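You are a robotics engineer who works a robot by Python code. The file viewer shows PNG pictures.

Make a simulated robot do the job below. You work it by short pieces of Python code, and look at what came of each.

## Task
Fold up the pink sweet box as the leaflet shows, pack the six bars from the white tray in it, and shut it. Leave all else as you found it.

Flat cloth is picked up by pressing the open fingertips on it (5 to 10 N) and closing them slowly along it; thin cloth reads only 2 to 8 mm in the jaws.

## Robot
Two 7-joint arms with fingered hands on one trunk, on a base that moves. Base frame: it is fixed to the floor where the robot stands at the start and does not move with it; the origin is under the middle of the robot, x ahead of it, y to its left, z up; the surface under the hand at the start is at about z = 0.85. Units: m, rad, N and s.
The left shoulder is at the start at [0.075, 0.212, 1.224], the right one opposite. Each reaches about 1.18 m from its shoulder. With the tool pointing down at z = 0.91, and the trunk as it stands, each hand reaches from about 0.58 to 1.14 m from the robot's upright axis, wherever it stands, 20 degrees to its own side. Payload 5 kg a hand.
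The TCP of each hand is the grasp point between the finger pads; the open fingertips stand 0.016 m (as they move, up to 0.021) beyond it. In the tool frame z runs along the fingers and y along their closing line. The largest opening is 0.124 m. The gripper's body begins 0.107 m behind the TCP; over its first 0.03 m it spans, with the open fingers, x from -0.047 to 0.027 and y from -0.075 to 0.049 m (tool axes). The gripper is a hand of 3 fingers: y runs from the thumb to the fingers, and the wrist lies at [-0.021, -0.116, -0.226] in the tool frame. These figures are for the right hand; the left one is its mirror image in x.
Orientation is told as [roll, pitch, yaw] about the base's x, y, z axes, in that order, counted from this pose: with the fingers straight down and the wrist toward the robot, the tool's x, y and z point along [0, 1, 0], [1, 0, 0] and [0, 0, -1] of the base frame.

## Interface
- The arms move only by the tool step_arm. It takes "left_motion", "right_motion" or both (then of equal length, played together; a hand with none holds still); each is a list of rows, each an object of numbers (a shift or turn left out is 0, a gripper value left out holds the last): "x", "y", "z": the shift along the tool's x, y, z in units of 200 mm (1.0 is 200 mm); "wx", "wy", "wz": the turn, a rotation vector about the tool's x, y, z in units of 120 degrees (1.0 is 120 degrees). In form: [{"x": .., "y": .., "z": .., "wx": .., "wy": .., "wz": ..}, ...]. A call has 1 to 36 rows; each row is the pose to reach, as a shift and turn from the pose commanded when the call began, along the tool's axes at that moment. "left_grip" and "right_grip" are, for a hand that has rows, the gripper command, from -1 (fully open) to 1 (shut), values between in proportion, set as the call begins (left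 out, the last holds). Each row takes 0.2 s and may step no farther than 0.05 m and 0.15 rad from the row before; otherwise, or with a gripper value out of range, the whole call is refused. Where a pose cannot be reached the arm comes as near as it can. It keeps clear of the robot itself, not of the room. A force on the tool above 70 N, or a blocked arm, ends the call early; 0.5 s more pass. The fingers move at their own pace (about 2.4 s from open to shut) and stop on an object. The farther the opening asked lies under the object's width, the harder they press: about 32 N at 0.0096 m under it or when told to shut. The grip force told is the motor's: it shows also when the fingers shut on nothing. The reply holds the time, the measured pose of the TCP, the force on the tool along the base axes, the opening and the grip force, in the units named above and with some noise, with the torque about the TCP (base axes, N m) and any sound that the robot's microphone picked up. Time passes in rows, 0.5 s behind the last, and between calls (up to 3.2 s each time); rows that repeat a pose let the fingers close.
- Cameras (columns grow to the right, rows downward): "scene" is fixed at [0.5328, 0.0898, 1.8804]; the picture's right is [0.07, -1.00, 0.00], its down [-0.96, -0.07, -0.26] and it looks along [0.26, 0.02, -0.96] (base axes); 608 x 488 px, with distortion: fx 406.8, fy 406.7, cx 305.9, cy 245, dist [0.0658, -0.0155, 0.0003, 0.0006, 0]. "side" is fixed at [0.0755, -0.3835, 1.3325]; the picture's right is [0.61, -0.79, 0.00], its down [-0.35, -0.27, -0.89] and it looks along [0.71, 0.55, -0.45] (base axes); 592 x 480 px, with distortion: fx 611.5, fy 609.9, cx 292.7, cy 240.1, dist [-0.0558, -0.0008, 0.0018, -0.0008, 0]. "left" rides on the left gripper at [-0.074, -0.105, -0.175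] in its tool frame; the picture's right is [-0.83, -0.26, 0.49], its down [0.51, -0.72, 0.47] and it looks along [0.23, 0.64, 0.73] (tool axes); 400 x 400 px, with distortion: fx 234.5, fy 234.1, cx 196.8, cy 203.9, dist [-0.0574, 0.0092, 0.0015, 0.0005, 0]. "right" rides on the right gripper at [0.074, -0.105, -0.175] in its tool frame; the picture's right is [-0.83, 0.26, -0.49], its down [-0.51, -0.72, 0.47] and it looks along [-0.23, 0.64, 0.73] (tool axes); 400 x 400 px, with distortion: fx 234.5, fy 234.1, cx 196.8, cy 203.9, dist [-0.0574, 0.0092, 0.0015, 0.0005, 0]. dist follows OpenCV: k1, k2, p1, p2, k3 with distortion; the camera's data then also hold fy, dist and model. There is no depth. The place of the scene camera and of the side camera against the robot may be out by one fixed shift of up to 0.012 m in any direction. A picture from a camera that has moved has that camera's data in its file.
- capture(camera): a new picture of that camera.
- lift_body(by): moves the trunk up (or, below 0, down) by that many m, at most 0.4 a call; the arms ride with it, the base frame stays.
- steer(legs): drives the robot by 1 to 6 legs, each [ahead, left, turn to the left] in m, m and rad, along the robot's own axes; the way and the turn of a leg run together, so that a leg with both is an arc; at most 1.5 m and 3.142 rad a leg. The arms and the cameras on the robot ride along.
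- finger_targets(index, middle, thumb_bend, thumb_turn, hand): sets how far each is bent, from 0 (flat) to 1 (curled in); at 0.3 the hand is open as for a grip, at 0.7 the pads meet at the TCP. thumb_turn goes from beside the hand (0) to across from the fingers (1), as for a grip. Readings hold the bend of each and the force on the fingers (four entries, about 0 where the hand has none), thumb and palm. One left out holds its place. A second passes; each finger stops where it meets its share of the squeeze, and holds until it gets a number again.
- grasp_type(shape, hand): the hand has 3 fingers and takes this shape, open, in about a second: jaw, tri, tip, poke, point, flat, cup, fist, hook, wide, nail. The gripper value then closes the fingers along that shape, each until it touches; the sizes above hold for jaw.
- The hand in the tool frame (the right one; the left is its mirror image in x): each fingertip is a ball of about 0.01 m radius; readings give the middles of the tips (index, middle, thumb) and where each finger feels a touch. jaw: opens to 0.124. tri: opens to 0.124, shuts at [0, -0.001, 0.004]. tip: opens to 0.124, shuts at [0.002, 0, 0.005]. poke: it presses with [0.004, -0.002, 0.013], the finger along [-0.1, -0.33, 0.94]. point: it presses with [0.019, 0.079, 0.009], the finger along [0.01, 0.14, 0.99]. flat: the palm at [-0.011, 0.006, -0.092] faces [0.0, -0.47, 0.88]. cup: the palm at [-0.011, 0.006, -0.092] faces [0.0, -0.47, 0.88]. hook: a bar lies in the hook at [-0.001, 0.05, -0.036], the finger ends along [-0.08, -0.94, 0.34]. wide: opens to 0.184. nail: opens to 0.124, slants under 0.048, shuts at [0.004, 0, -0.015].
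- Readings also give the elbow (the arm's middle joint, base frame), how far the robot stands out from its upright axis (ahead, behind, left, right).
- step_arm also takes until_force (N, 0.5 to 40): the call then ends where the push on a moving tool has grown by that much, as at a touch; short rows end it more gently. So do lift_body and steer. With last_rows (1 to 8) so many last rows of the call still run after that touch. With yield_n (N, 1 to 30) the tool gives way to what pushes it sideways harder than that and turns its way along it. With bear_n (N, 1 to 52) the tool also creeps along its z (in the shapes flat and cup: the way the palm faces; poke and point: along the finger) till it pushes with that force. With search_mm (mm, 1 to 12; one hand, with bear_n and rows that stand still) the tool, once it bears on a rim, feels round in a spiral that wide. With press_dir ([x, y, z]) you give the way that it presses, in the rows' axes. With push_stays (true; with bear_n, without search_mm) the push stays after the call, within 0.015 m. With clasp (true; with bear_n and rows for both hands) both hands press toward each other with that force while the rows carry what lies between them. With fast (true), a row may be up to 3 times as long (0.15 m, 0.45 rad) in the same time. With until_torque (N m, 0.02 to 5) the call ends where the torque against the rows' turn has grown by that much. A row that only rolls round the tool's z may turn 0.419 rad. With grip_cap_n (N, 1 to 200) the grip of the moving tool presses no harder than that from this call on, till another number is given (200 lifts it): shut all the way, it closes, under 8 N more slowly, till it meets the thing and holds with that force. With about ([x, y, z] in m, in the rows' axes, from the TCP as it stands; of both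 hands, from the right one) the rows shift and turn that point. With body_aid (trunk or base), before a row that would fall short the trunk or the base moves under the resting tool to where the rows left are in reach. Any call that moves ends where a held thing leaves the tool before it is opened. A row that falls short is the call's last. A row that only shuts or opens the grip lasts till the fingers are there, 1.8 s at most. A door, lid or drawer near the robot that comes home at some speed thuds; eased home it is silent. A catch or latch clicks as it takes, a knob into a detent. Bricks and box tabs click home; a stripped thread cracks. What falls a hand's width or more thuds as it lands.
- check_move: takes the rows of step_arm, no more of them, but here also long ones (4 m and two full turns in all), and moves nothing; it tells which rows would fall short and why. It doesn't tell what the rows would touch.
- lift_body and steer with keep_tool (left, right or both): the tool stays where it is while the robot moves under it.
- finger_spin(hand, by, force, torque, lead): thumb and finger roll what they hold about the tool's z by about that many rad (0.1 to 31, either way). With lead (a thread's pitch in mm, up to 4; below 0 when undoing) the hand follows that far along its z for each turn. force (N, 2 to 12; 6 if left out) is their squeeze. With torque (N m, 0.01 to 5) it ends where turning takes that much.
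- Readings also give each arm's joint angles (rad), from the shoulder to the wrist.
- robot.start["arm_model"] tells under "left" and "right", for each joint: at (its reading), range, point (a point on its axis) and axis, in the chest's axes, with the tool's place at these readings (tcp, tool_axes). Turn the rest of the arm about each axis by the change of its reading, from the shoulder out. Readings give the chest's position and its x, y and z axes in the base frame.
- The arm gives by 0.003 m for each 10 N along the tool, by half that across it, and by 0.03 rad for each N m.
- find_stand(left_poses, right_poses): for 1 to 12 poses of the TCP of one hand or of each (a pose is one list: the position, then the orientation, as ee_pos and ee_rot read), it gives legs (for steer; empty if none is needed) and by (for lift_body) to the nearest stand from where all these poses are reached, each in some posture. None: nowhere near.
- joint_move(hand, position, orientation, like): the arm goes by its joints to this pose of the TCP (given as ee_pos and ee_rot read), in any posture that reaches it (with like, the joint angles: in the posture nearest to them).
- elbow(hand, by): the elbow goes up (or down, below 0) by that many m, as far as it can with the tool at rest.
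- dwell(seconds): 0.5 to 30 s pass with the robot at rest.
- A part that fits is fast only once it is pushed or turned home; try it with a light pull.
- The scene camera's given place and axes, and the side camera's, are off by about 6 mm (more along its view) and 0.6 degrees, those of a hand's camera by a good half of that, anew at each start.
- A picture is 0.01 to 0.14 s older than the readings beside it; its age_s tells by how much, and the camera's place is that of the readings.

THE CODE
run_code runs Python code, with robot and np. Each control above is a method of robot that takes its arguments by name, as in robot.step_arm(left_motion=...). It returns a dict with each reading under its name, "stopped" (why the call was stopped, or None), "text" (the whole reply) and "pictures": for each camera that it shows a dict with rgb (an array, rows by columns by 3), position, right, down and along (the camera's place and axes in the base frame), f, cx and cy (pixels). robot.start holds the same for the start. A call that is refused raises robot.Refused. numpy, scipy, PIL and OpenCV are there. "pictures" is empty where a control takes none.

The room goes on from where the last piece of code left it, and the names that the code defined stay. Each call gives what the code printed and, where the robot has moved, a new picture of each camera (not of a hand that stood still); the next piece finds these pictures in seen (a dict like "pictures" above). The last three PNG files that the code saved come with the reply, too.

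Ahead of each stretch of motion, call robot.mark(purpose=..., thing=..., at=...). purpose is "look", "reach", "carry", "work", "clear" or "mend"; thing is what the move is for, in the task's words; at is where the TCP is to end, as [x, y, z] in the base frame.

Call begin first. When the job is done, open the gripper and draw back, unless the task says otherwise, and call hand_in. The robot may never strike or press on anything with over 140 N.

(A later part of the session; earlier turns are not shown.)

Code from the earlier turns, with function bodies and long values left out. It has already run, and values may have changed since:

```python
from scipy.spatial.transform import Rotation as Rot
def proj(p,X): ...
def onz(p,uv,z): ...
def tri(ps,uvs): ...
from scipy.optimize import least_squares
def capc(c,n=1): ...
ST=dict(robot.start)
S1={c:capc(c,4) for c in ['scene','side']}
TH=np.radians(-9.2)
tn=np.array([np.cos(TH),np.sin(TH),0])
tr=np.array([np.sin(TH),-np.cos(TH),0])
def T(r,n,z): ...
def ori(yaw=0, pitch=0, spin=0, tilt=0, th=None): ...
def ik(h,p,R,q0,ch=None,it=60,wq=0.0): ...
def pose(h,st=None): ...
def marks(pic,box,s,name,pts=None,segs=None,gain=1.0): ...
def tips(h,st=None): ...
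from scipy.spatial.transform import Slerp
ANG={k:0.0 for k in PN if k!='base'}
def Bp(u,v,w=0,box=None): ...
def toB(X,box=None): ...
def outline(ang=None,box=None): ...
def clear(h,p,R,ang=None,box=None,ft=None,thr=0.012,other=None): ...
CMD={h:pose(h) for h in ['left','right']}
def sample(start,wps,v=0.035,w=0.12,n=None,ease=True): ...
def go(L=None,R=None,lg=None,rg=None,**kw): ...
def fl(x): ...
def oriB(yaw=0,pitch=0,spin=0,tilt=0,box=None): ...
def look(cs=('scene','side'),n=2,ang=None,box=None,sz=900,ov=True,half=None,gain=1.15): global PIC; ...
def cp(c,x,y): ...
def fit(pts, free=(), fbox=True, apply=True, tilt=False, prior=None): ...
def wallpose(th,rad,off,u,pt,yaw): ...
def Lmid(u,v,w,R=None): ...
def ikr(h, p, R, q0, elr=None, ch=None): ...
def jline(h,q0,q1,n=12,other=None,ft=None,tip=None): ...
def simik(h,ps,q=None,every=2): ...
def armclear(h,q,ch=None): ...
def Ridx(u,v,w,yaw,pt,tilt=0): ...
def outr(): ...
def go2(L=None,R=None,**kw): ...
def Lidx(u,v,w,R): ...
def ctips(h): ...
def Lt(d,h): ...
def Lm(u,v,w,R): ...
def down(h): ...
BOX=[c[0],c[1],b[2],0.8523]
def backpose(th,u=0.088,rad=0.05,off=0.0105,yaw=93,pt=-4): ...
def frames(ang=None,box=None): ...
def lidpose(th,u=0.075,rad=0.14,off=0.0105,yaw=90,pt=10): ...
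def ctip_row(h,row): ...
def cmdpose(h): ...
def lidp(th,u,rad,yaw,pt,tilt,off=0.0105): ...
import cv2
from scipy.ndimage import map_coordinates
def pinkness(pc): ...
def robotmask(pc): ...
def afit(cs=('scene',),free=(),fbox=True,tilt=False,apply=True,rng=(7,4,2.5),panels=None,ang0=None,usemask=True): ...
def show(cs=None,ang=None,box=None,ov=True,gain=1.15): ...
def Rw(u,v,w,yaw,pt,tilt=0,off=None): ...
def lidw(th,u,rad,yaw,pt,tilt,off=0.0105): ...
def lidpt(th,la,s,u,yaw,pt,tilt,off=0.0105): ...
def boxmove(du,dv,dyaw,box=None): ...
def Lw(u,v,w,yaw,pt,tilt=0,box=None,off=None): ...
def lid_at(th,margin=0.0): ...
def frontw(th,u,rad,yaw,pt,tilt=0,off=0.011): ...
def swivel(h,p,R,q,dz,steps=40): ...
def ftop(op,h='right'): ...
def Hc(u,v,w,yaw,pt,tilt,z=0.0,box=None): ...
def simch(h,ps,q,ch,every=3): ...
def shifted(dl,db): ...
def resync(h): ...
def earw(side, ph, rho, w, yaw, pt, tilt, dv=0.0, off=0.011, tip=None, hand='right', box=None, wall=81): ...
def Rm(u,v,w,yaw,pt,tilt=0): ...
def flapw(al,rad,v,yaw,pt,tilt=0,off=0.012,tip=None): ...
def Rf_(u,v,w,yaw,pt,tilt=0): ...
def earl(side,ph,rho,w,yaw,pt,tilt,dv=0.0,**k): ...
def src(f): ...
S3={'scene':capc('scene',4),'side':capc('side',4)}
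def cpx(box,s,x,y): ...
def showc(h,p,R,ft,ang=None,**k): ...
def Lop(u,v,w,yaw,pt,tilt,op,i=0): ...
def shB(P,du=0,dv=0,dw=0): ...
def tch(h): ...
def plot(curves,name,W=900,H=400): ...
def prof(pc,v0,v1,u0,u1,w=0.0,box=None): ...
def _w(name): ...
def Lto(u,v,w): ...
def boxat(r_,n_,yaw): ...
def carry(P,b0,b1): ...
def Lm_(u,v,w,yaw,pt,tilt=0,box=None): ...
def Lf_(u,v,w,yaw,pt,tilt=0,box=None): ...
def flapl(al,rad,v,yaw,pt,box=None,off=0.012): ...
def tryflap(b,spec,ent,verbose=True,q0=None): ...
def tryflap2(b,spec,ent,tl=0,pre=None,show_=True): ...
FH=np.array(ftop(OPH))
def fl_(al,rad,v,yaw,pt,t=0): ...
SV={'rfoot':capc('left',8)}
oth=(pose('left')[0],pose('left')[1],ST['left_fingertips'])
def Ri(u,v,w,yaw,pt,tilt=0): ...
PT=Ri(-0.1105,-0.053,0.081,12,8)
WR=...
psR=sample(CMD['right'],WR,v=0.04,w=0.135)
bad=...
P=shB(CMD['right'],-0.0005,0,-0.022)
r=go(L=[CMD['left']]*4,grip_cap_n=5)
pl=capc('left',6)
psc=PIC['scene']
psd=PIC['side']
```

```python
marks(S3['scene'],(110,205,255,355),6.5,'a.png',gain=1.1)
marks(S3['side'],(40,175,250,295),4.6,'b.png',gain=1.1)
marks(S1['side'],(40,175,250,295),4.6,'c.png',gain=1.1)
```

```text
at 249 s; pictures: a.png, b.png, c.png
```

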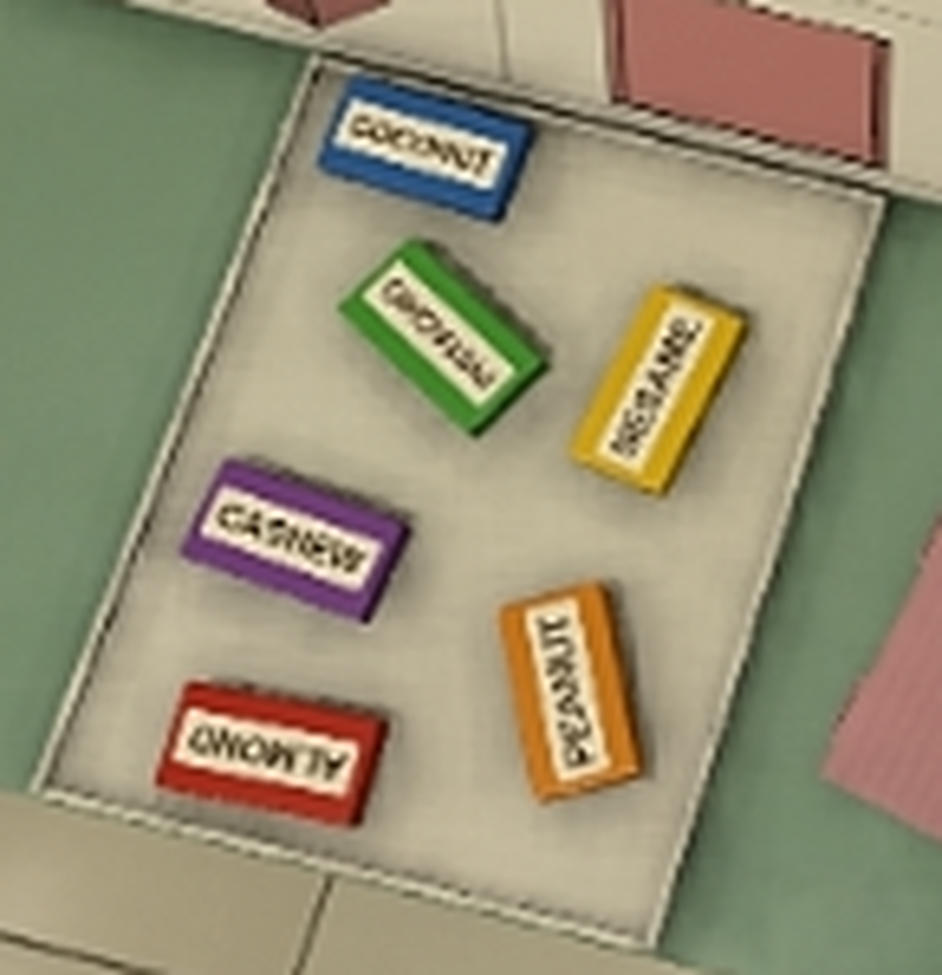

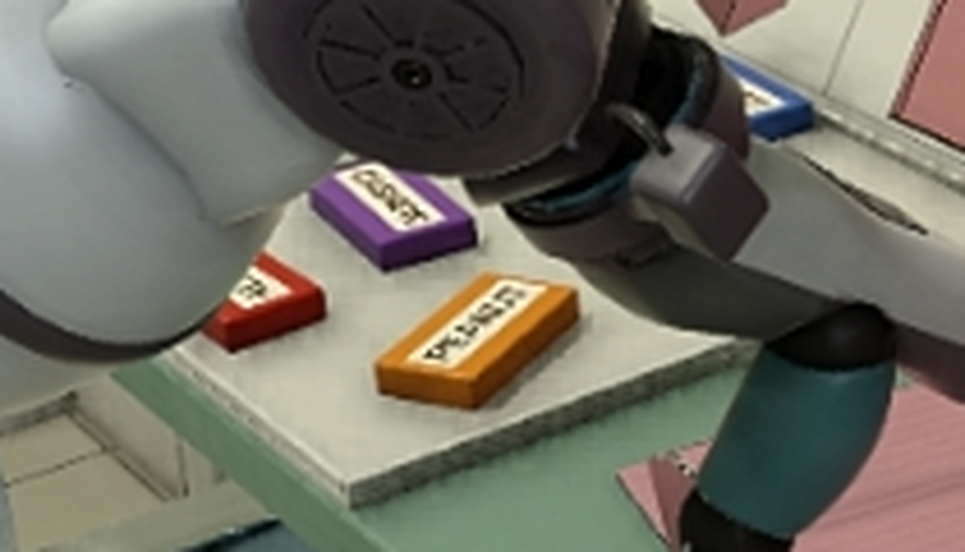

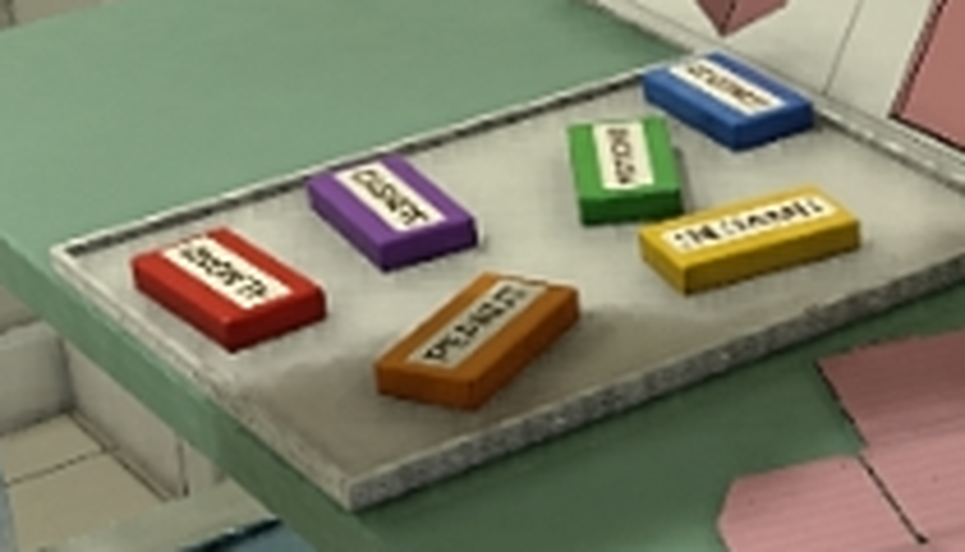

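```python
from scipy.spatial import ConvexHull
init={'coconut':[(350,75),(530,118),(500,215),(316,165)],'pistachio':[(410,238),(545,362),(472,428),(336,303)],'sesame':[(567,453),(655,283),(745,318),(660,490)],'cashew':[(222,458),(405,518),(364,620),(178,552)],'peanut':[(535,805),(496,608),(600,580),(637,775)],'almond':[(186,680),(382,712),(352,825),(154,790)]}
X0=[]
for k,c in init.items():
    Q=np.array([onz(S3['scene'],cpx((110,205),6.5,*p),0.868) for p in c]).reshape(4,3);d=(Q[1]-Q[0]+Q[2]-Q[3])/2
    X0+= [Q[:,0].mean(),Q[:,1].mean(),np.arctan2(d[1],d[0])]
def barpts(b,dims):
    L,W,H,z0=dims;c,s=np.cos(b[2]),np.sin(b[2])
    return np.array([[b[0]+c*i*L/2-s*j*W/2,b[1]+s*i*L/2+c*j*W/2,z0+H*k] for k in(0,1) for i,j in((-1,-1),(1,-1),(1,1),(-1,1))])
def chroma(pc,col):
    im=pc['rgb'].astype(float);ch=im-im.mean(2,keepdims=True);return ch@col
def edgeobs(pc,b,dims,rg=3.0,off=np.zeros(3)):
    P=barpts(b,dims)+off;U=proj(pc,P);h=ConvexHull(U).vertices;ctr=U.mean(0)
    im=pc['rgb'].astype(float);ch=im-im.mean(2,keepdims=True)
    msk=np.zeros(im.shape[:2],np.uint8);cv2.fillPoly(msk,[np.round(U[h]).astype(np.int32)],1);px=ch[msk>0];px=px[np.linalg.norm(px,axis=1)>np.percentile(np.linalg.norm(px,axis=1),60)];col=px.mean(0);col/=np.linalg.norm(col)
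    A=(ch@col)/(im.mean(2)+25);obs=[]
    for i in range(len(h)):
        a,b_=h[i],h[(i+1)%len(h)];d=U[b_]-U[a];Ln=np.linalg.norm(d)
        if Ln<3: continue
        n_=np.array([d[1],-d[0]])/Ln;n_*=np.sign(n_@(U[a]-ctr))
        for t in np.linspace(0.2,0.8,max(int(Ln/2.5),2)):
            s=np.linspace(-rg,rg,41);Q=U[a]+t*d+s[:,None]*n_;pr_=map_coordinates(A,[Q[:,1],Q[:,0]],order=1);hi=pr_[:14].max();lo=pr_[-6:].mean()
            if hi-lo<0.15: continue
            j=np.argmax(pr_[:14]);k=j+np.argmax(pr_[j:]<(hi+lo)/2);f=(pr_[k-1]-(hi+lo)/2)/(pr_[k-1]-pr_[k]+1e-9)
            obs.append((a,b_,t,n_,U[a]+t*d+(s[k-1]+f*(s[1]-s[0]))*n_))
    return obs
x=np.r_[X0,0.076,0.04,0.015,0.853,0,0]
cams=[S3['scene'],S1['side']]
for it in range(4):
    OB=[[edgeobs(pc,x[3*i:3*i+3],x[18:22],rg=4 if it<2 else 2.5,off=np.r_[x[22:24],0]*ci) for i in range(6)] for ci,pc in enumerate(cams)]
    def f(y):
        o=[]
        for ci,pc in enumerate(cams):
            for i in range(6):
                U=proj(pc,barpts(y[3*i:3*i+3],y[18:22])+np.r_[y[22:24],0]*ci)
                o+=[((U[a]*(1-t)+U[b]*t)-q)@n_ for a,b,t,n_,q in OB[ci][i]]
        return np.r_[o,(y[21]-0.853)/0.001*2,y[22:24]/0.004]
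    s=least_squares(f,x,loss='soft_l1',f_scale=0.4,x_scale=np.r_[[.001,.001,.02]*6,[.001]*6]);x=s.x
print('dims',np.round(x[18:24]*1000,1),'res',np.round(np.median(abs(s.fun)),2))
BARS={k:x[3*i:3*i+3].copy() for i,k in enumerate(init)};BD=x[18:22].copy()
for k,b in BARS.items(): print(k,'r %.4f n %.4f'%(np.r_[b[:2],0]@tr,np.r_[b[:2],0]@tn),'long axis yaw (table) %.1f'%(((np.degrees(b[2]-TH)+90)%180)-90))
def barsegs(b,off=0):
    P=barpts(b,BD)+off;return [P[[0,1,2,3,0]],P[[4,5,6,7,4]]]+[P[[i,i+4]] for i in range(4)]
marks(S3['scene'],(110,205,255,355),6.5,'a.png',segs=sum([barsegs(b) for b in BARS.values()],[]))
marks(S1['side'],(40,175,250,295),4.6,'b.png',segs=sum([barsegs(b,np.r_[x[22:24],0]) for b in BARS.values()],[]))
for p in[(312,55),(886,200),(655,950),(30,793)]:
    X=onz(S3['scene'],cpx((110,205),6.5,*p),0.860).ravel();print('tray corner r %.4f n %.4f'%(X@tr,X@tn))
for p,q in[((655,950),(347,488)),((30,793),(52,250))]:
    print(tri([S3['scene'],S1['side']],[cpx((110,205),6.5,*p),cpx((40,175),4.6,*q)]))
```

```text
dims [ 75.   39.5  11.8 853.1   3.5   5.1] res 0.14
coconut r -0.5710 n 0.7548 long axis yaw (table) 87.0
pistachio r -0.5389 n 0.6820 long axis yaw (table) 61.5
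sesame r -0.4507 n 0.6821 long axis yaw (table) -9.8
cashew r -0.5675 n 0.5920 long axis yaw (table) 83.1
peanut r -0.4473 n 0.5612 long axis yaw (table) 29.4
almond r -0.5488 n 0.5135 long axis yaw (table) -88.5
tray corner r -0.6266 n 0.7803
tray corner r -0.3863 n 0.7767
tray corner r -0.3887 n 0.4783
tray corner r -0.6296 n 0.4796
(array([0.5337, 0.3077, 0.8597]), [array([-0.3,  0.2]), array([ 0.6, -0. ])])
(array([0.5743, 0.5446, 0.8601]), [array([ 0. , -0.1]), array([-0.1, -0. ])])
at 249 s; pictures: a.png, b.png
```

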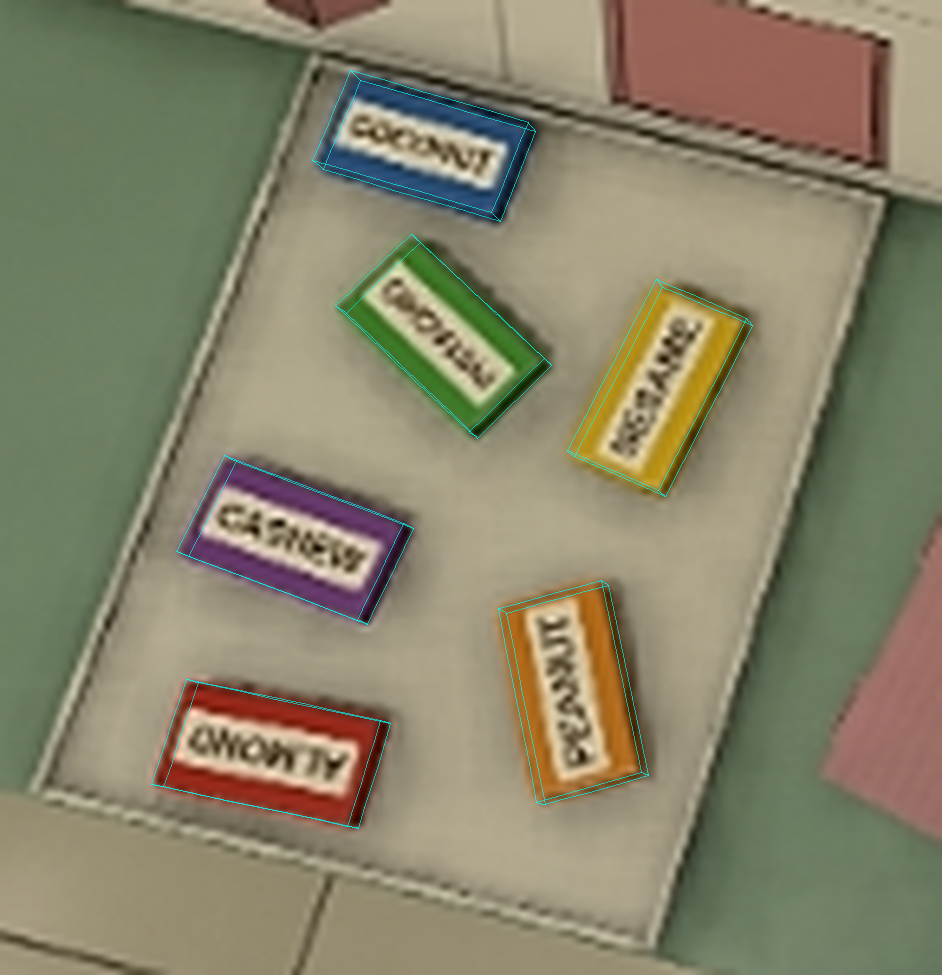

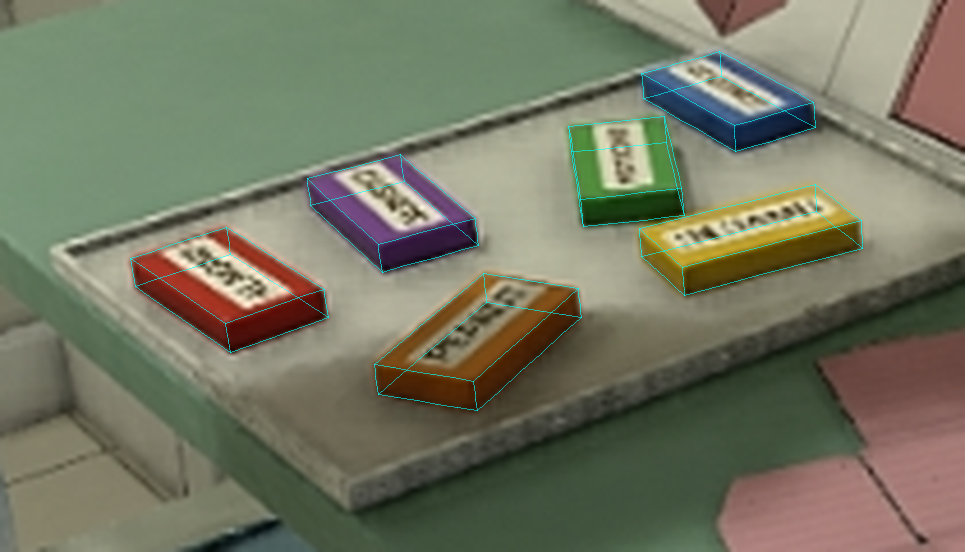

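```python
P=shB(CMD['right'],0.001,0,-0.009)
r=go(R=sample(CMD['right'],[P],n=3,ease=False))
print(tch('right'),tch('left'))
pl=capc('left',6);marks(pl,(160,170,290,280),7.5,'a.png',gain=1.8)
look(('scene','side'),n=4);afit(('scene','side'),free=('back','front'),rng=(5,3,2),panels=['tuck','dustR','dustL','front','sideR','lid','base']);show()
print(np.round(toB(tips('left'))*1000),tch('left'))
```

```text
t 249.7 stopped: None
  * left_touch: [[-0.0078, 0.0035, 0.0054], [0.0161, 0.0054, 0.005], [-0.0004, -0.0051, 0.0022]]
  * right_touch: [[0.0087, 0.0725, 0.0098], -, -]
  * right joints allow a turn about the tool's z of: [2.094, -4.189]
  left tipsB [[-105, -10, 29], [-104, 14, 30], [-133, -4, 32]] F [1.4, -0.5, 0.3] ff [1.4, 1.5, 0.0, 0.1, 2.2, 0.1] op 0.0109 err [ 0.1 -0.9 -0.9] elbow rnz -0.68 0.32 1.24
  right tipsB [[-118, -52, 69], [-92, -49, 66], [-75, -189, 40]] F [-3.2, -0.9, 24.8] ff [25.5, 0.0, 0.0, 0.0, 0.0, 0.0] op 0.1248 err [ 0.6  1.8 12.9] elbow rnz 0.20 -0.01 0.94
[[-117.2, -52.0, 62.1], None, None] [[-114.1, -10.7, 28.1], [-112.7, 13.3, 28.5], [-122.7, -3.5, 31.8]]
scene crop (247, 275, 444, 399) scale 4.6
side crop (164, 106, 470, 439) scale 2.7
box r -0.0950 n 0.5699 yaw 10.6 [0.8523] {'back': 91.1, 'front': 90.6} n 110 med res 0.21 {'sc.front': 23}
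[[-105.  -10.   29.]
 [-104.   14.   30.]
 [-133.   -3.   32.]] [[-114.0, -10.5, 28.1], [-112.6, 13.5, 28.5], [-122.6, -3.3, 31.8]]
at 250 s; pictures: scene, right, side, a.png, b.png
```

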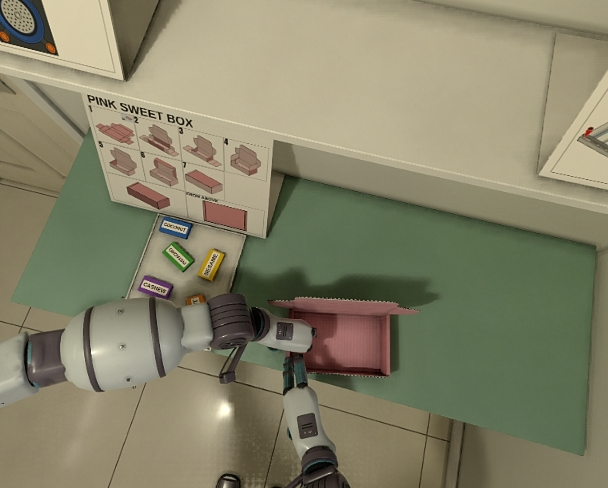

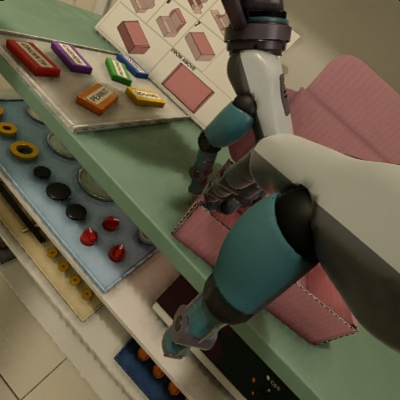

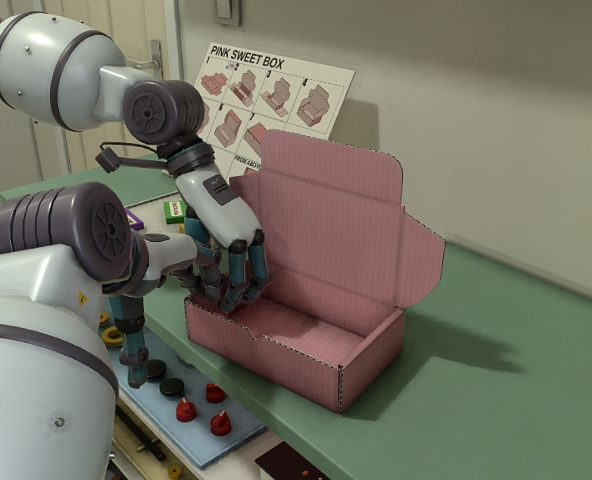

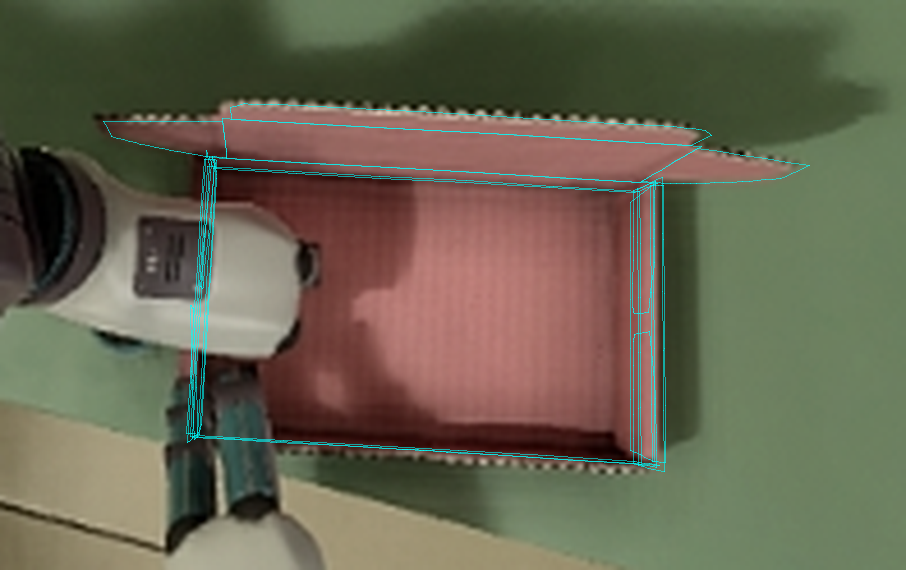

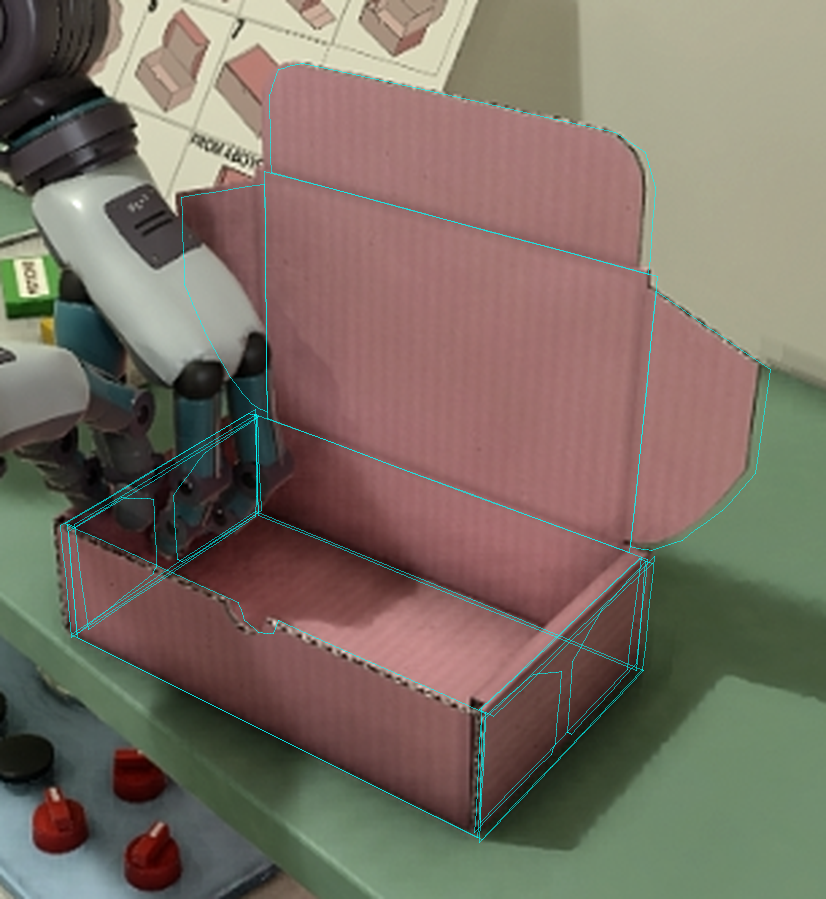

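```python
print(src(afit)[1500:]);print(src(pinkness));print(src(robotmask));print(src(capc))
BOX[:3]=boxat(-0.0995,0.569,10.6)[:3]
afit(('scene','side'),free=('back','front'),rng=(3,2),panels=['tuck','dustR','dustL','front','sideR','spineR','lid','base'],usemask=False,apply=False)
afit(('scene',),free=('back','front'),rng=(3,2),panels=['tuck','dustR','dustL','front','sideR','spineR','lid','base'],usemask=False,apply=False)
afit(('side',),free=(),rng=(3,2),panels=['tuck','dustR','dustL','front','sideR','spineR','lid','base'],usemask=False,apply=False)
show()
```

```text
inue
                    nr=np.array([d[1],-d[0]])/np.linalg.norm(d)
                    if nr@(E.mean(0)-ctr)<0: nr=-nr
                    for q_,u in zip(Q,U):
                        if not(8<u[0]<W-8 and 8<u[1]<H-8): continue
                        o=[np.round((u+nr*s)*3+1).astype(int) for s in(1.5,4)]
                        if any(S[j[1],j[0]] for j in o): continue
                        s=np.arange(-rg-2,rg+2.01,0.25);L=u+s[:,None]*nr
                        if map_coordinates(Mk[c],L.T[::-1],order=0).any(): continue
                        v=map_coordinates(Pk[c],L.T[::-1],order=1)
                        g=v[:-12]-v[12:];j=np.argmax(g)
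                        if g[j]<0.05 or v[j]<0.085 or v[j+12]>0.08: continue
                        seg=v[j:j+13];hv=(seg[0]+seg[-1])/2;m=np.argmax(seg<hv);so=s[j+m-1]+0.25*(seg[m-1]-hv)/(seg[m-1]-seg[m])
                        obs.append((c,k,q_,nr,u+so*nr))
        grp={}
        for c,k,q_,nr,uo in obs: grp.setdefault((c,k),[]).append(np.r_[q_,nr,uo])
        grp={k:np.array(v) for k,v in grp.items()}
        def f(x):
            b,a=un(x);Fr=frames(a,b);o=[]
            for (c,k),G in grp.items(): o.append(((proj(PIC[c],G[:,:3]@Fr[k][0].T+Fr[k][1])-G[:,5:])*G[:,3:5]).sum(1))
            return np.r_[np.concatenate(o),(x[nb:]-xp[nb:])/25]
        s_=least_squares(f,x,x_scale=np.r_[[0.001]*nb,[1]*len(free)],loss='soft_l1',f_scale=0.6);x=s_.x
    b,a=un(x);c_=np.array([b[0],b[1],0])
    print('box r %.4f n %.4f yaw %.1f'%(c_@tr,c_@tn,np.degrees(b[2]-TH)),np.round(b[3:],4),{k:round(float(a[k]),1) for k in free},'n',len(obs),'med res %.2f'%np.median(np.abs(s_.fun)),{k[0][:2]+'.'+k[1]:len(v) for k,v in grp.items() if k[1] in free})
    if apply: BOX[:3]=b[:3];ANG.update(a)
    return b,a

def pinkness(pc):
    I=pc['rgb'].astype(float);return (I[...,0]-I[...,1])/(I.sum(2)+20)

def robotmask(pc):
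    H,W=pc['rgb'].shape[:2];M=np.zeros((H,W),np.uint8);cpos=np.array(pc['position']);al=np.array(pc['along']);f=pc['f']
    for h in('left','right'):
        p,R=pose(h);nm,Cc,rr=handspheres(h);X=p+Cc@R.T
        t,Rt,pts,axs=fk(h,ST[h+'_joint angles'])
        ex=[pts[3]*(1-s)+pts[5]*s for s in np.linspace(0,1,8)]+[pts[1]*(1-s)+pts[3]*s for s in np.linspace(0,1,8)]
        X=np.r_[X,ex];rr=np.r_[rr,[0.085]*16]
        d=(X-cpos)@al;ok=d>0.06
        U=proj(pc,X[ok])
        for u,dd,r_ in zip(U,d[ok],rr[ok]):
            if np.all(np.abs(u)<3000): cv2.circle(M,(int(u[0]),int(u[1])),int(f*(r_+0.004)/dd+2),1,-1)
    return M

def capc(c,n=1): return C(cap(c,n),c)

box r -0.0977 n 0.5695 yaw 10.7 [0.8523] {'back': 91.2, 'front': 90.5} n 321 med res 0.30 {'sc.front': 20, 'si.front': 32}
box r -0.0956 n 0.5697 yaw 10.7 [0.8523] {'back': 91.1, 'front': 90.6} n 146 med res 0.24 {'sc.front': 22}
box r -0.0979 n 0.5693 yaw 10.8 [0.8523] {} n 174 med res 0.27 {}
at 250 s; pictures: a.png, b.png
```

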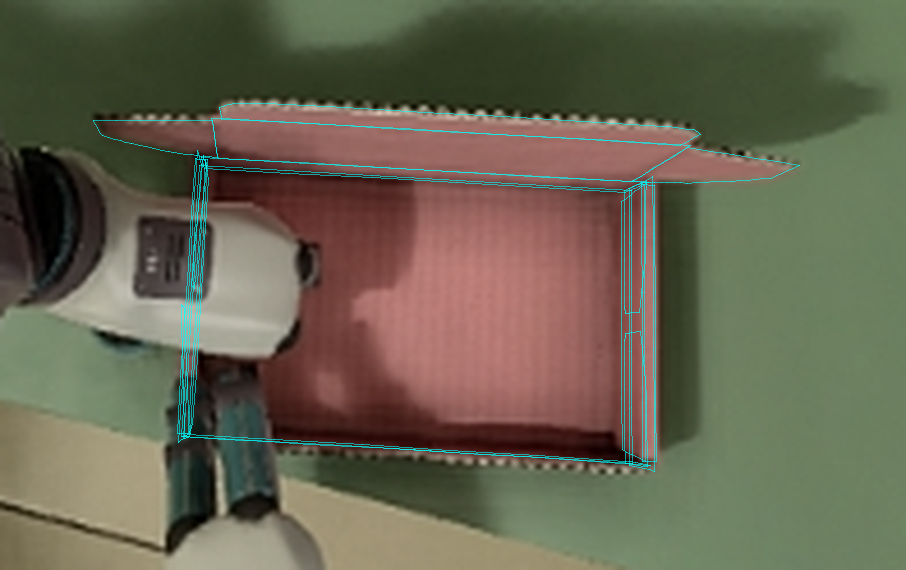

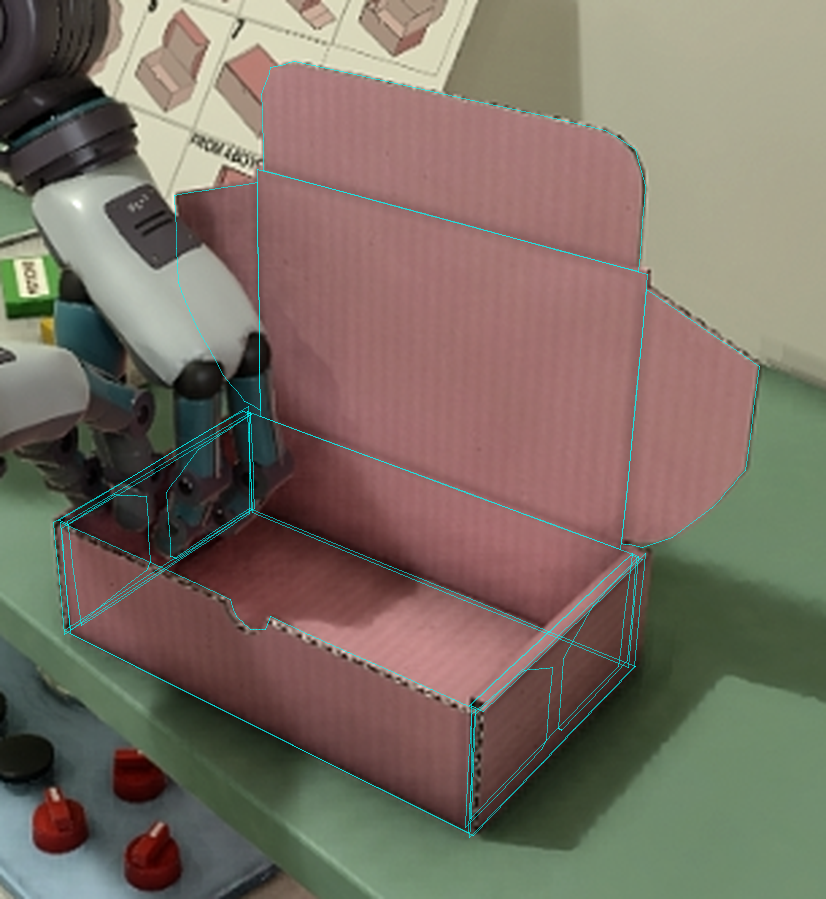

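```python
ANG.update(back=90,front=90,lid=-1,dustR=3,dustL=0,tuck=1,earBL=90,earFL=90)
PF=['tuck','dustR','dustL','front','lid']
ZF=0.855
GC=np.array([0.002,0,0.008])
def barrn(k): b=BARS[k];return np.r_[b[:2],0]@tr,np.r_[b[:2],0]@tn,((np.degrees(b[2]-TH)+90)%180)-90
def Gt(r_,n_,z,yaw,pt=2,tilt=0): R=ori(yaw,pt,0,tilt);return T(r_,n_,z)-R@GC,R
def Gb(u,v,w,yaw,pt=2,tilt=0,box=None): R=oriB(yaw,pt,0,tilt,box);return Bp(u,v,w,box)-R@GC,R
PLAN=[('peanut','x',-60.6,(-0.039,-0.014,0)),('sesame','x',-99.8,(0.026,-0.014,0)),('cashew','x',-6.9,(-0.039,-0.014,1)),('pistachio','x',-28.5,(0.026,-0.014,1)),('almond','l',-88.5,(-0.0065,-0.033,2)),('coconut','l',-93,(-0.0065,0.006,2))]
def up(P,dz): return (P[0]+[0,0,dz],P[1])
def cycle(start,k,mode,yaw,pl,box,py=-85,fromdst=None):
    r_,n_,_=barrn(k);pick=Gt(r_,n_,ZF+0.011,yaw);dst=Gb(pl[0],pl[1],0.012*pl[2]+0.0115,py,box=box)
    def mid(a,b,t): return Slerp([0,1],Rot.from_matrix([a[1],b[1]]))(t).as_matrix()
    via=Gb(-0.15,-0.035,0.098,py,box=box)
    out=[(via[0],mid(start,pick,0.2)),up(pick,0.04),pick+(0.02,)]
    back=[up(pick,0.03)+(0.025,),(Gb(-0.17,-0.04,0.098,py,box=box)[0],mid(pick,dst,0.8)),Gb(pl[0]-0.012,pl[1]-0.004,0.092,py,box=box),dst+(0.028,)]
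    return out,back,pick,dst
for b in[(-0.11,0.62,11),(-0.12,0.62,18),(-0.14,0.63,22)]:
    B1=boxat(*b);print('BOX',b);P=carry(CMD['left'],BOX,B1);q=ST['left_joint angles']
    for a in sample(CMD['left'],[P]): q=ik('left',*a,q)[0]
    for k,mode,yaw,pl in PLAN:
        out,back,pick,dst=cycle(P,k,mode,yaw,pl,B1)
        p1=sample(P,[up(P,0.075)]+out,v=0.045,w=0.14);p2=sample(pick,back,v=0.045,w=0.14);j6=[];el=[]
        for i,a in enumerate(p1+p2):
            q,e,pts,mg=ik('left',*a,q);j6.append(q[5]);el.append(pts[3][2])
            if i==len(p1)-1: qp=q.copy()
        print(k,len(p1),len(p2),'pick',np.round(qp,2),'place',np.round(q,2),'j6max %.2f elz %.2f %.2f'%(max(j6),min(el),max(el)),round(e,4))
        P=dst
B1=boxat(-0.12,0.62,18)
for k,mode,yaw,pl in PLAN:
    out,back,pick,dst=cycle(P,k,mode,yaw,pl,B1);op=0.05 if mode=='x' else 0.087
    print(k,clear('left',*dst,box=B1,ft=ftop(op,'left'),thr=0.02))
```

```text
BOX (-0.11, 0.62, 11)
peanut 11 13 pick [ 1.43  0.97 -1.64  1.69  1.63 -0.6  -0.49] place [ 1.46  0.43 -1.65  1.43  1.55 -0.67 -0.38] j6max -0.60 elz 1.21 1.27 0.0002
sesame 14 15 pick [ 1.42  0.57 -1.46  0.92  2.08 -1.26 -1.59] place [ 1.49  0.3  -1.68  1.32  1.56 -0.66 -0.36] j6max -0.66 elz 1.21 1.27 0.0002
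cashew 17 15 pick [ 1.42  1.08 -1.67  1.79  0.69 -0.73  1.01] place [ 1.54  0.43 -1.74  1.45  1.61 -0.62 -0.37] j6max -0.62 elz 1.23 1.30 0.0002
pistachio 15 17 pick [ 1.58  0.9  -1.83  1.46  1.34 -0.47  0.2 ] place [ 1.55  0.3  -1.76  1.33  1.63 -0.61 -0.34] j6max -0.47 elz 1.24 1.31 0.0001
almond 16 15 pick [ 1.42  1.06 -1.63  1.57  2.11 -0.93 -1.36] place [ 1.58  0.38 -1.79  1.47  1.58 -0.6  -0.27] j6max -0.60 elz 1.26 1.29 0.0001
coconut 17 17 pick [ 1.48  0.44 -1.53  0.38  2.24 -1.41 -1.84] place [ 1.48 -0.26 -1.75  0.03  2.33 -1.24 -1.25] j6max -0.63 elz 1.21 1.30 0.1221
BOX (-0.12, 0.62, 18)
peanut 11 13 pick [ 1.44  0.97 -1.65  1.69  1.64 -0.59 -0.49] place [ 1.48  0.46 -1.68  1.5   1.39 -0.63 -0.13] j6max -0.59 elz 1.22 1.28 0.0002
sesame 14 16 pick [ 1.43  0.57 -1.48  0.92  2.1  -1.25 -1.59] place [ 1.51  0.32 -1.73  1.37  1.43 -0.6  -0.12] j6max -0.60 elz 1.21 1.28 0.0001
cashew 17 15 pick [ 1.44  1.08 -1.69  1.79  0.69 -0.72  1.02] place [ 1.57  0.45 -1.8   1.51  1.45 -0.56 -0.1 ] j6max -0.56 elz 1.24 1.30 0.0002
pistachio 15 17 pick [ 1.6   0.9  -1.85  1.46  1.35 -0.46  0.2 ] place [ 1.58  0.31 -1.81  1.38  1.49 -0.56 -0.09] j6max -0.46 elz 1.25 1.32 0.0001
almond 16 15 pick [ 1.46  1.06 -1.68  1.57  2.13 -0.91 -1.37] place [ 1.63  0.39 -1.86  1.51  1.43 -0.54  0.01] j6max -0.54 elz 1.27 1.32 0.0001
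coconut 17 17 pick [ 1.49  0.3  -1.57  0.08  2.3  -1.51 -1.96] place [ 1.48 -0.25 -1.81  0.03  2.36 -1.2  -1.15] j6max -0.57 elz 1.21 1.32 0.136
BOX (-0.14, 0.63, 22)
peanut 11 13 pick [ 1.44  0.97 -1.66  1.69  1.64 -0.59 -0.49] place [ 1.48  0.48 -1.69  1.51  1.33 -0.62 -0.03] j6max -0.59 elz 1.22 1.28 0.0002
sesame 13 15 pick [ 1.44  0.57 -1.49  0.92  2.11 -1.25 -1.59] place [ 1.53  0.34 -1.75  1.37  1.39 -0.59 -0.03] j6max -0.59 elz 1.22 1.29 0.0002
cashew 16 15 pick [ 1.46  1.08 -1.71  1.79  0.69 -0.72  1.03] place [ 1.59  0.47 -1.82  1.53  1.39 -0.54  0.01] j6max -0.54 elz 1.25 1.30 0.0002
pistachio 15 17 pick [ 1.61  0.9  -1.87  1.46  1.36 -0.45  0.21] place [ 1.6   0.34 -1.84  1.39  1.45 -0.54 -0.  ] j6max -0.45 elz 1.26 1.32 0.0001
almond 16 15 pick [ 1.48  1.06 -1.71  1.57  2.15 -0.9  -1.38] place [ 1.65  0.41 -1.89  1.52  1.38 -0.52  0.12] j6max -0.52 elz 1.27 1.33 0.0001
coconut 17 17 pick [ 1.5   0.43 -1.6   0.36  2.31 -1.41 -1.86] place [ 1.49 -0.22 -1.83  0.03  2.37 -1.18 -1.11] j6max -0.55 elz 1.21 1.33 0.1394
peanut {'index-table': 3.2, 'middle-table': 3.2, 'thumb-table': 1.7, 'index-base': 0.9, 'middle-base': 0.9, 'thumb-base': -0.6, 'thumb-earFL': 18.5, 'thumb-sideL': 19.4, 'thumb-spineL': 13.1, 'thumb-innerL': 13.1}
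sesame {'index-table': 3.2, 'middle-table': 3.2, 'thumb-table': 1.7, 'index-base': 0.9, 'middle-base': 0.9, 'thumb-base': -0.6, 'wrist-tuck': 6.1}
cashew {'index-table': 15.2, 'middle-table': 15.2, 'thumb-table': 13.7, 'index-base': 12.9, 'middle-base': 12.9, 'thumb-base': 11.4, 'thumb-spineL': 15.7, 'thumb-innerL': 15.7}
pistachio {'index-table': 15.2, 'middle-table': 15.2, 'thumb-table': 13.7, 'index-base': 12.9, 'middle-base': 12.9, 'thumb-base': 11.4, 'wrist-tuck': 6.4}
almond {'index-front': 17.6, 'thumb-front': 14.5}
coconut {'flange-lid': 14.6, 'flange-tuck': 11.7, 'wrist-tuck': 3.8, 'flange-dustL': 18.0}
at 250 s; pictures: none, as the robot has not moved
```

```python
oth=(pose('left')[0],pose('left')[1],ST['left_fingertips'])
resync('right');tc=toB(CMD['right'][0]+FH@CMD['right'][1].T)
PARK=Rw(0.186,0.085,0.132,35,22)
WR=[shB(CMD['right'],0.002,-0.006,0.092-tc[0,2])+(0.024,),Ri(-0.04,-0.075,0.108,18,10),Rw(0.12,-0.06,0.118,28,16),Rw(0.184,0.02,0.128,34,21),PARK+(0.03,)]
psR=sample(CMD['right'],WR,v=0.045,w=0.13);bad=False
for i,a in enumerate(psR):
    ft=ftop(min(0.124+0.01*(i+1),0.184));c=clear('right',*a,ft=ft,thr=0.012,other=oth);print(i,np.round(toB(a[0]+np.array(ft)@a[1].T)*1000).astype(int).tolist(),c)
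    if i>1 and any(v<(-7 if 'HAND' in k else 5) for k,v in c.items()): bad=True
q=simik('right',psR,every=4)
if not bad:
    robot.mark(purpose="clear",thing="left inner wall (draw back to wait by the right dust flap)",at=fl(PARK[0]))
    r=go(R=psR,rg=-1.0)
    print(ST['left_gripper_force'],outr())
    look(('side','left'),n=4,ov=False,gain=1.4)
```

```text
0 [[-112, -50, 69], [-87, -45, 69], [-68, -197, 48]] {'index-front': 9.3, 'index-earFL': -0.7, 'index-sideL': -2.9, 'index-spineL': -5.0, 'index-innerL': -4.9, 'index-HAND': 8.7, 'middle-HAND': -2.6}
1 [[-112, -50, 95], [-87, -44, 95], [-65, -206, 73]] {'index-HAND': 2.4, 'middle-HAND': -6.2}
2 [[-96, -53, 112], [-71, -46, 112], [-42, -217, 87]] {'index-HAND': 5.9, 'middle-HAND': -4.3}
3 [[-48, -58, 125], [-24, -51, 125], [16, -228, 94]] {'index-HAND': 8.3}
4 [[-7, -58, 129], [16, -49, 129], [67, -233, 92]] {}
5 [[35, -57, 128], [58, -47, 128], [120, -237, 84]] {}
6 [[77, -59, 121], [100, -48, 121], [169, -234, 72]] {}
7 [[113, -60, 118], [135, -48, 118], [211, -230, 63]] {}
8 [[145, -48, 121], [166, -35, 120], [249, -212, 60]] {}
9 [[174, -10, 125], [195, 4, 125], [284, -168, 58]] {}
10 [[184, 26, 128], [205, 40, 128], [298, -127, 56]] {}
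11 [[185, 55, 130], [206, 69, 130], [300, -96, 56]] {}
12 [[186, 76, 131], [206, 90, 131], [301, -75, 56]] {}
13 [[186, 85, 132], [206, 99, 132], [302, -65, 56]] {}
0 [ 0.36  0.53 -0.5   2.25  0.34 -1.3   0.35] 0.0 el 0.19 0.01 0.94 {}
4 [ 0.27  0.81 -0.26  2.26  0.73 -1.07  0.16] 0.0 el 0.31 -0.03 1.02 {}
8 [ 0.18  1.07 -0.15  1.92  1.46 -0.69 -0.53] 0.0001 el 0.38 -0.06 1.12 {'rwall': 0.021}
12 [ 0.59  0.87 -0.3   1.51  1.64 -0.89 -0.88] 0.0 el 0.32 0.06 1.07 {}
13 [ 0.61  0.85 -0.31  1.48  1.64 -0.9  -0.89] 0.0 el 0.32 0.07 1.07 {}
Traceback (most recent call last):
  File "code190", line 12, in <module>
    r=go(R=psR,rg=-1.0)
  File "code12", line 137, in go
    r=robot.step_arm(**a,**kw);upd(r,False)
Refused: row 4 steps farther than a row can; nothing moved
at 250 s; pictures: scene, side
```

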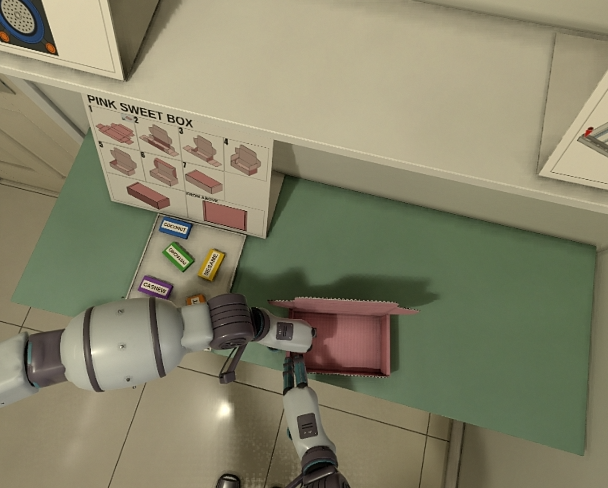

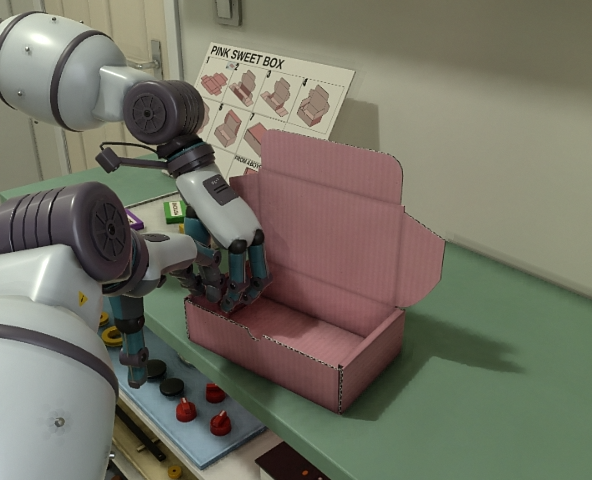

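```python
def smp(start,wps,**k):
    ps=sample(start,wps,**k)
    def ok(ps):
        a=start
        for b in ps:
            if np.linalg.norm(b[0]-a[0])>0.0485 or Rot.from_matrix(a[1].T@b[1]).magnitude()>0.146: return False
            a=b
        return True
    k.pop('n',None)
    while not ok(ps): ps=sample(start,wps,n=len(ps)+1,**k)
    return ps
WR=[shB(CMD['right'],0.003,-0.014,0.09-tc[0,2])+(0.024,),Rw(-0.04,-0.062,0.108,12,5),Rw(0.10,-0.01,0.12,14,3),Rw(0.178,0.048,0.128,25,11),PARK+(0.03,)]
psR=smp(CMD['right'],WR,v=0.042,w=0.13);bad=False
for i,a in enumerate(psR):
    ft=ftop(min(0.124+0.01*(i+1),0.184));c=clear('right',*a,ft=ft,thr=0.012,other=oth);print(i,np.round(toB(a[0]+np.array(ft)@a[1].T)*1000).astype(int).tolist(),c)
    if i>1 and any(v<(-7 if 'HAND' in k else 5) for k,v in c.items()): bad=True
q=ST['right_joint angles'];mx=0
for a in psR:
    q,e,pts,mg=ik('right',*a,q);mx=max(mx,pts[3]@tr)
print('max elbow r',mx,np.round(q,2))
if not bad and mx<0.35:
    robot.mark(purpose="clear",thing="left inner wall (draw back to wait by the right dust flap)",at=fl(PARK[0]))
    r=go(R=psR,rg=-1.0)
    print(ST['left_gripper_force'],outr())
    look(('side','left'),n=4,ov=False,gain=1.4)
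```

```text
0 [[-112, -52, 69], [-87, -46, 69], [-68, -199, 48]] {'index-front': 7.7, 'index-earFL': -0.7, 'index-sideL': -2.8, 'index-spineL': -4.9, 'index-innerL': -4.8, 'index-HAND': 10.2, 'middle-HAND': -0.8}
1 [[-111, -55, 94], [-87, -49, 94], [-65, -211, 73]] {'index-HAND': 7.6, 'middle-HAND': -0.8}
2 [[-102, -60, 100], [-78, -54, 100], [-54, -226, 79]] {'middle-HAND': 5.3}
3 [[-61, -68, 100], [-37, -63, 100], [-13, -245, 82]] {}
4 [[-23, -66, 103], [1, -61, 103], [26, -253, 88]] {}
5 [[10, -53, 111], [35, -48, 111], [64, -250, 97]] {}
6 [[45, -39, 116], [69, -33, 116], [100, -235, 103]] {}
7 [[78, -22, 119], [103, -16, 119], [135, -217, 108]] {}
8 [[109, -5, 121], [133, 1, 121], [170, -200, 109]] {}
9 [[139, 12, 124], [163, 20, 124], [212, -178, 103]] {}
10 [[166, 32, 127], [189, 41, 126], [250, -152, 96]] {}
11 [[179, 51, 129], [201, 61, 129], [274, -126, 88]] {}
12 [[184, 67, 131], [206, 80, 131], [290, -98, 74]] {}
13 [[186, 79, 132], [207, 93, 132], [299, -76, 62]] {}
14 [[186, 85, 132], [206, 99, 132], [302, -65, 56]] {}
max elbow r 0.331554047416762 [ 0.58  0.76 -0.18  1.48  1.54 -1.   -0.89]
t 253.3 stopped: None
  * left_touch: [[-0.008, 0.0047, 0.006], [0.0154, 0.0039, 0.0045], [0.0001, -0.0047, 0.003]]
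  * right joints allow a turn about the tool's z of: [4.887, -2.443]
  left tipsB [[-102, -9, 29], [-101, 15, 31], [-129, -3, 33]] F [-0.2, 0.5, -0.3] ff [1.3, 1.1, 0.1, 0.1, 2.5, 0.1] op 0.0092 err [0.8 0.3 0.6] elbow rnz -0.68 0.32 1.23
  right tipsB [[186, 84, 131], [205, 100, 131], [301, -66, 54]] F [-0.5, -0.7, 0.2] ff [0.1, 0.1, 0.0, 0.0, 0.0, 0.0] op 0.1834 err [-0.3  0.8 -0.4] elbow rnz 0.29 0.07 1.03
5.0 0.405
side crop (161, 105, 467, 437) scale 2.7
left crop (0, 0, 400, 400) scale 2.2
at 253 s; pictures: scene, right, side, a.png, b.png
```

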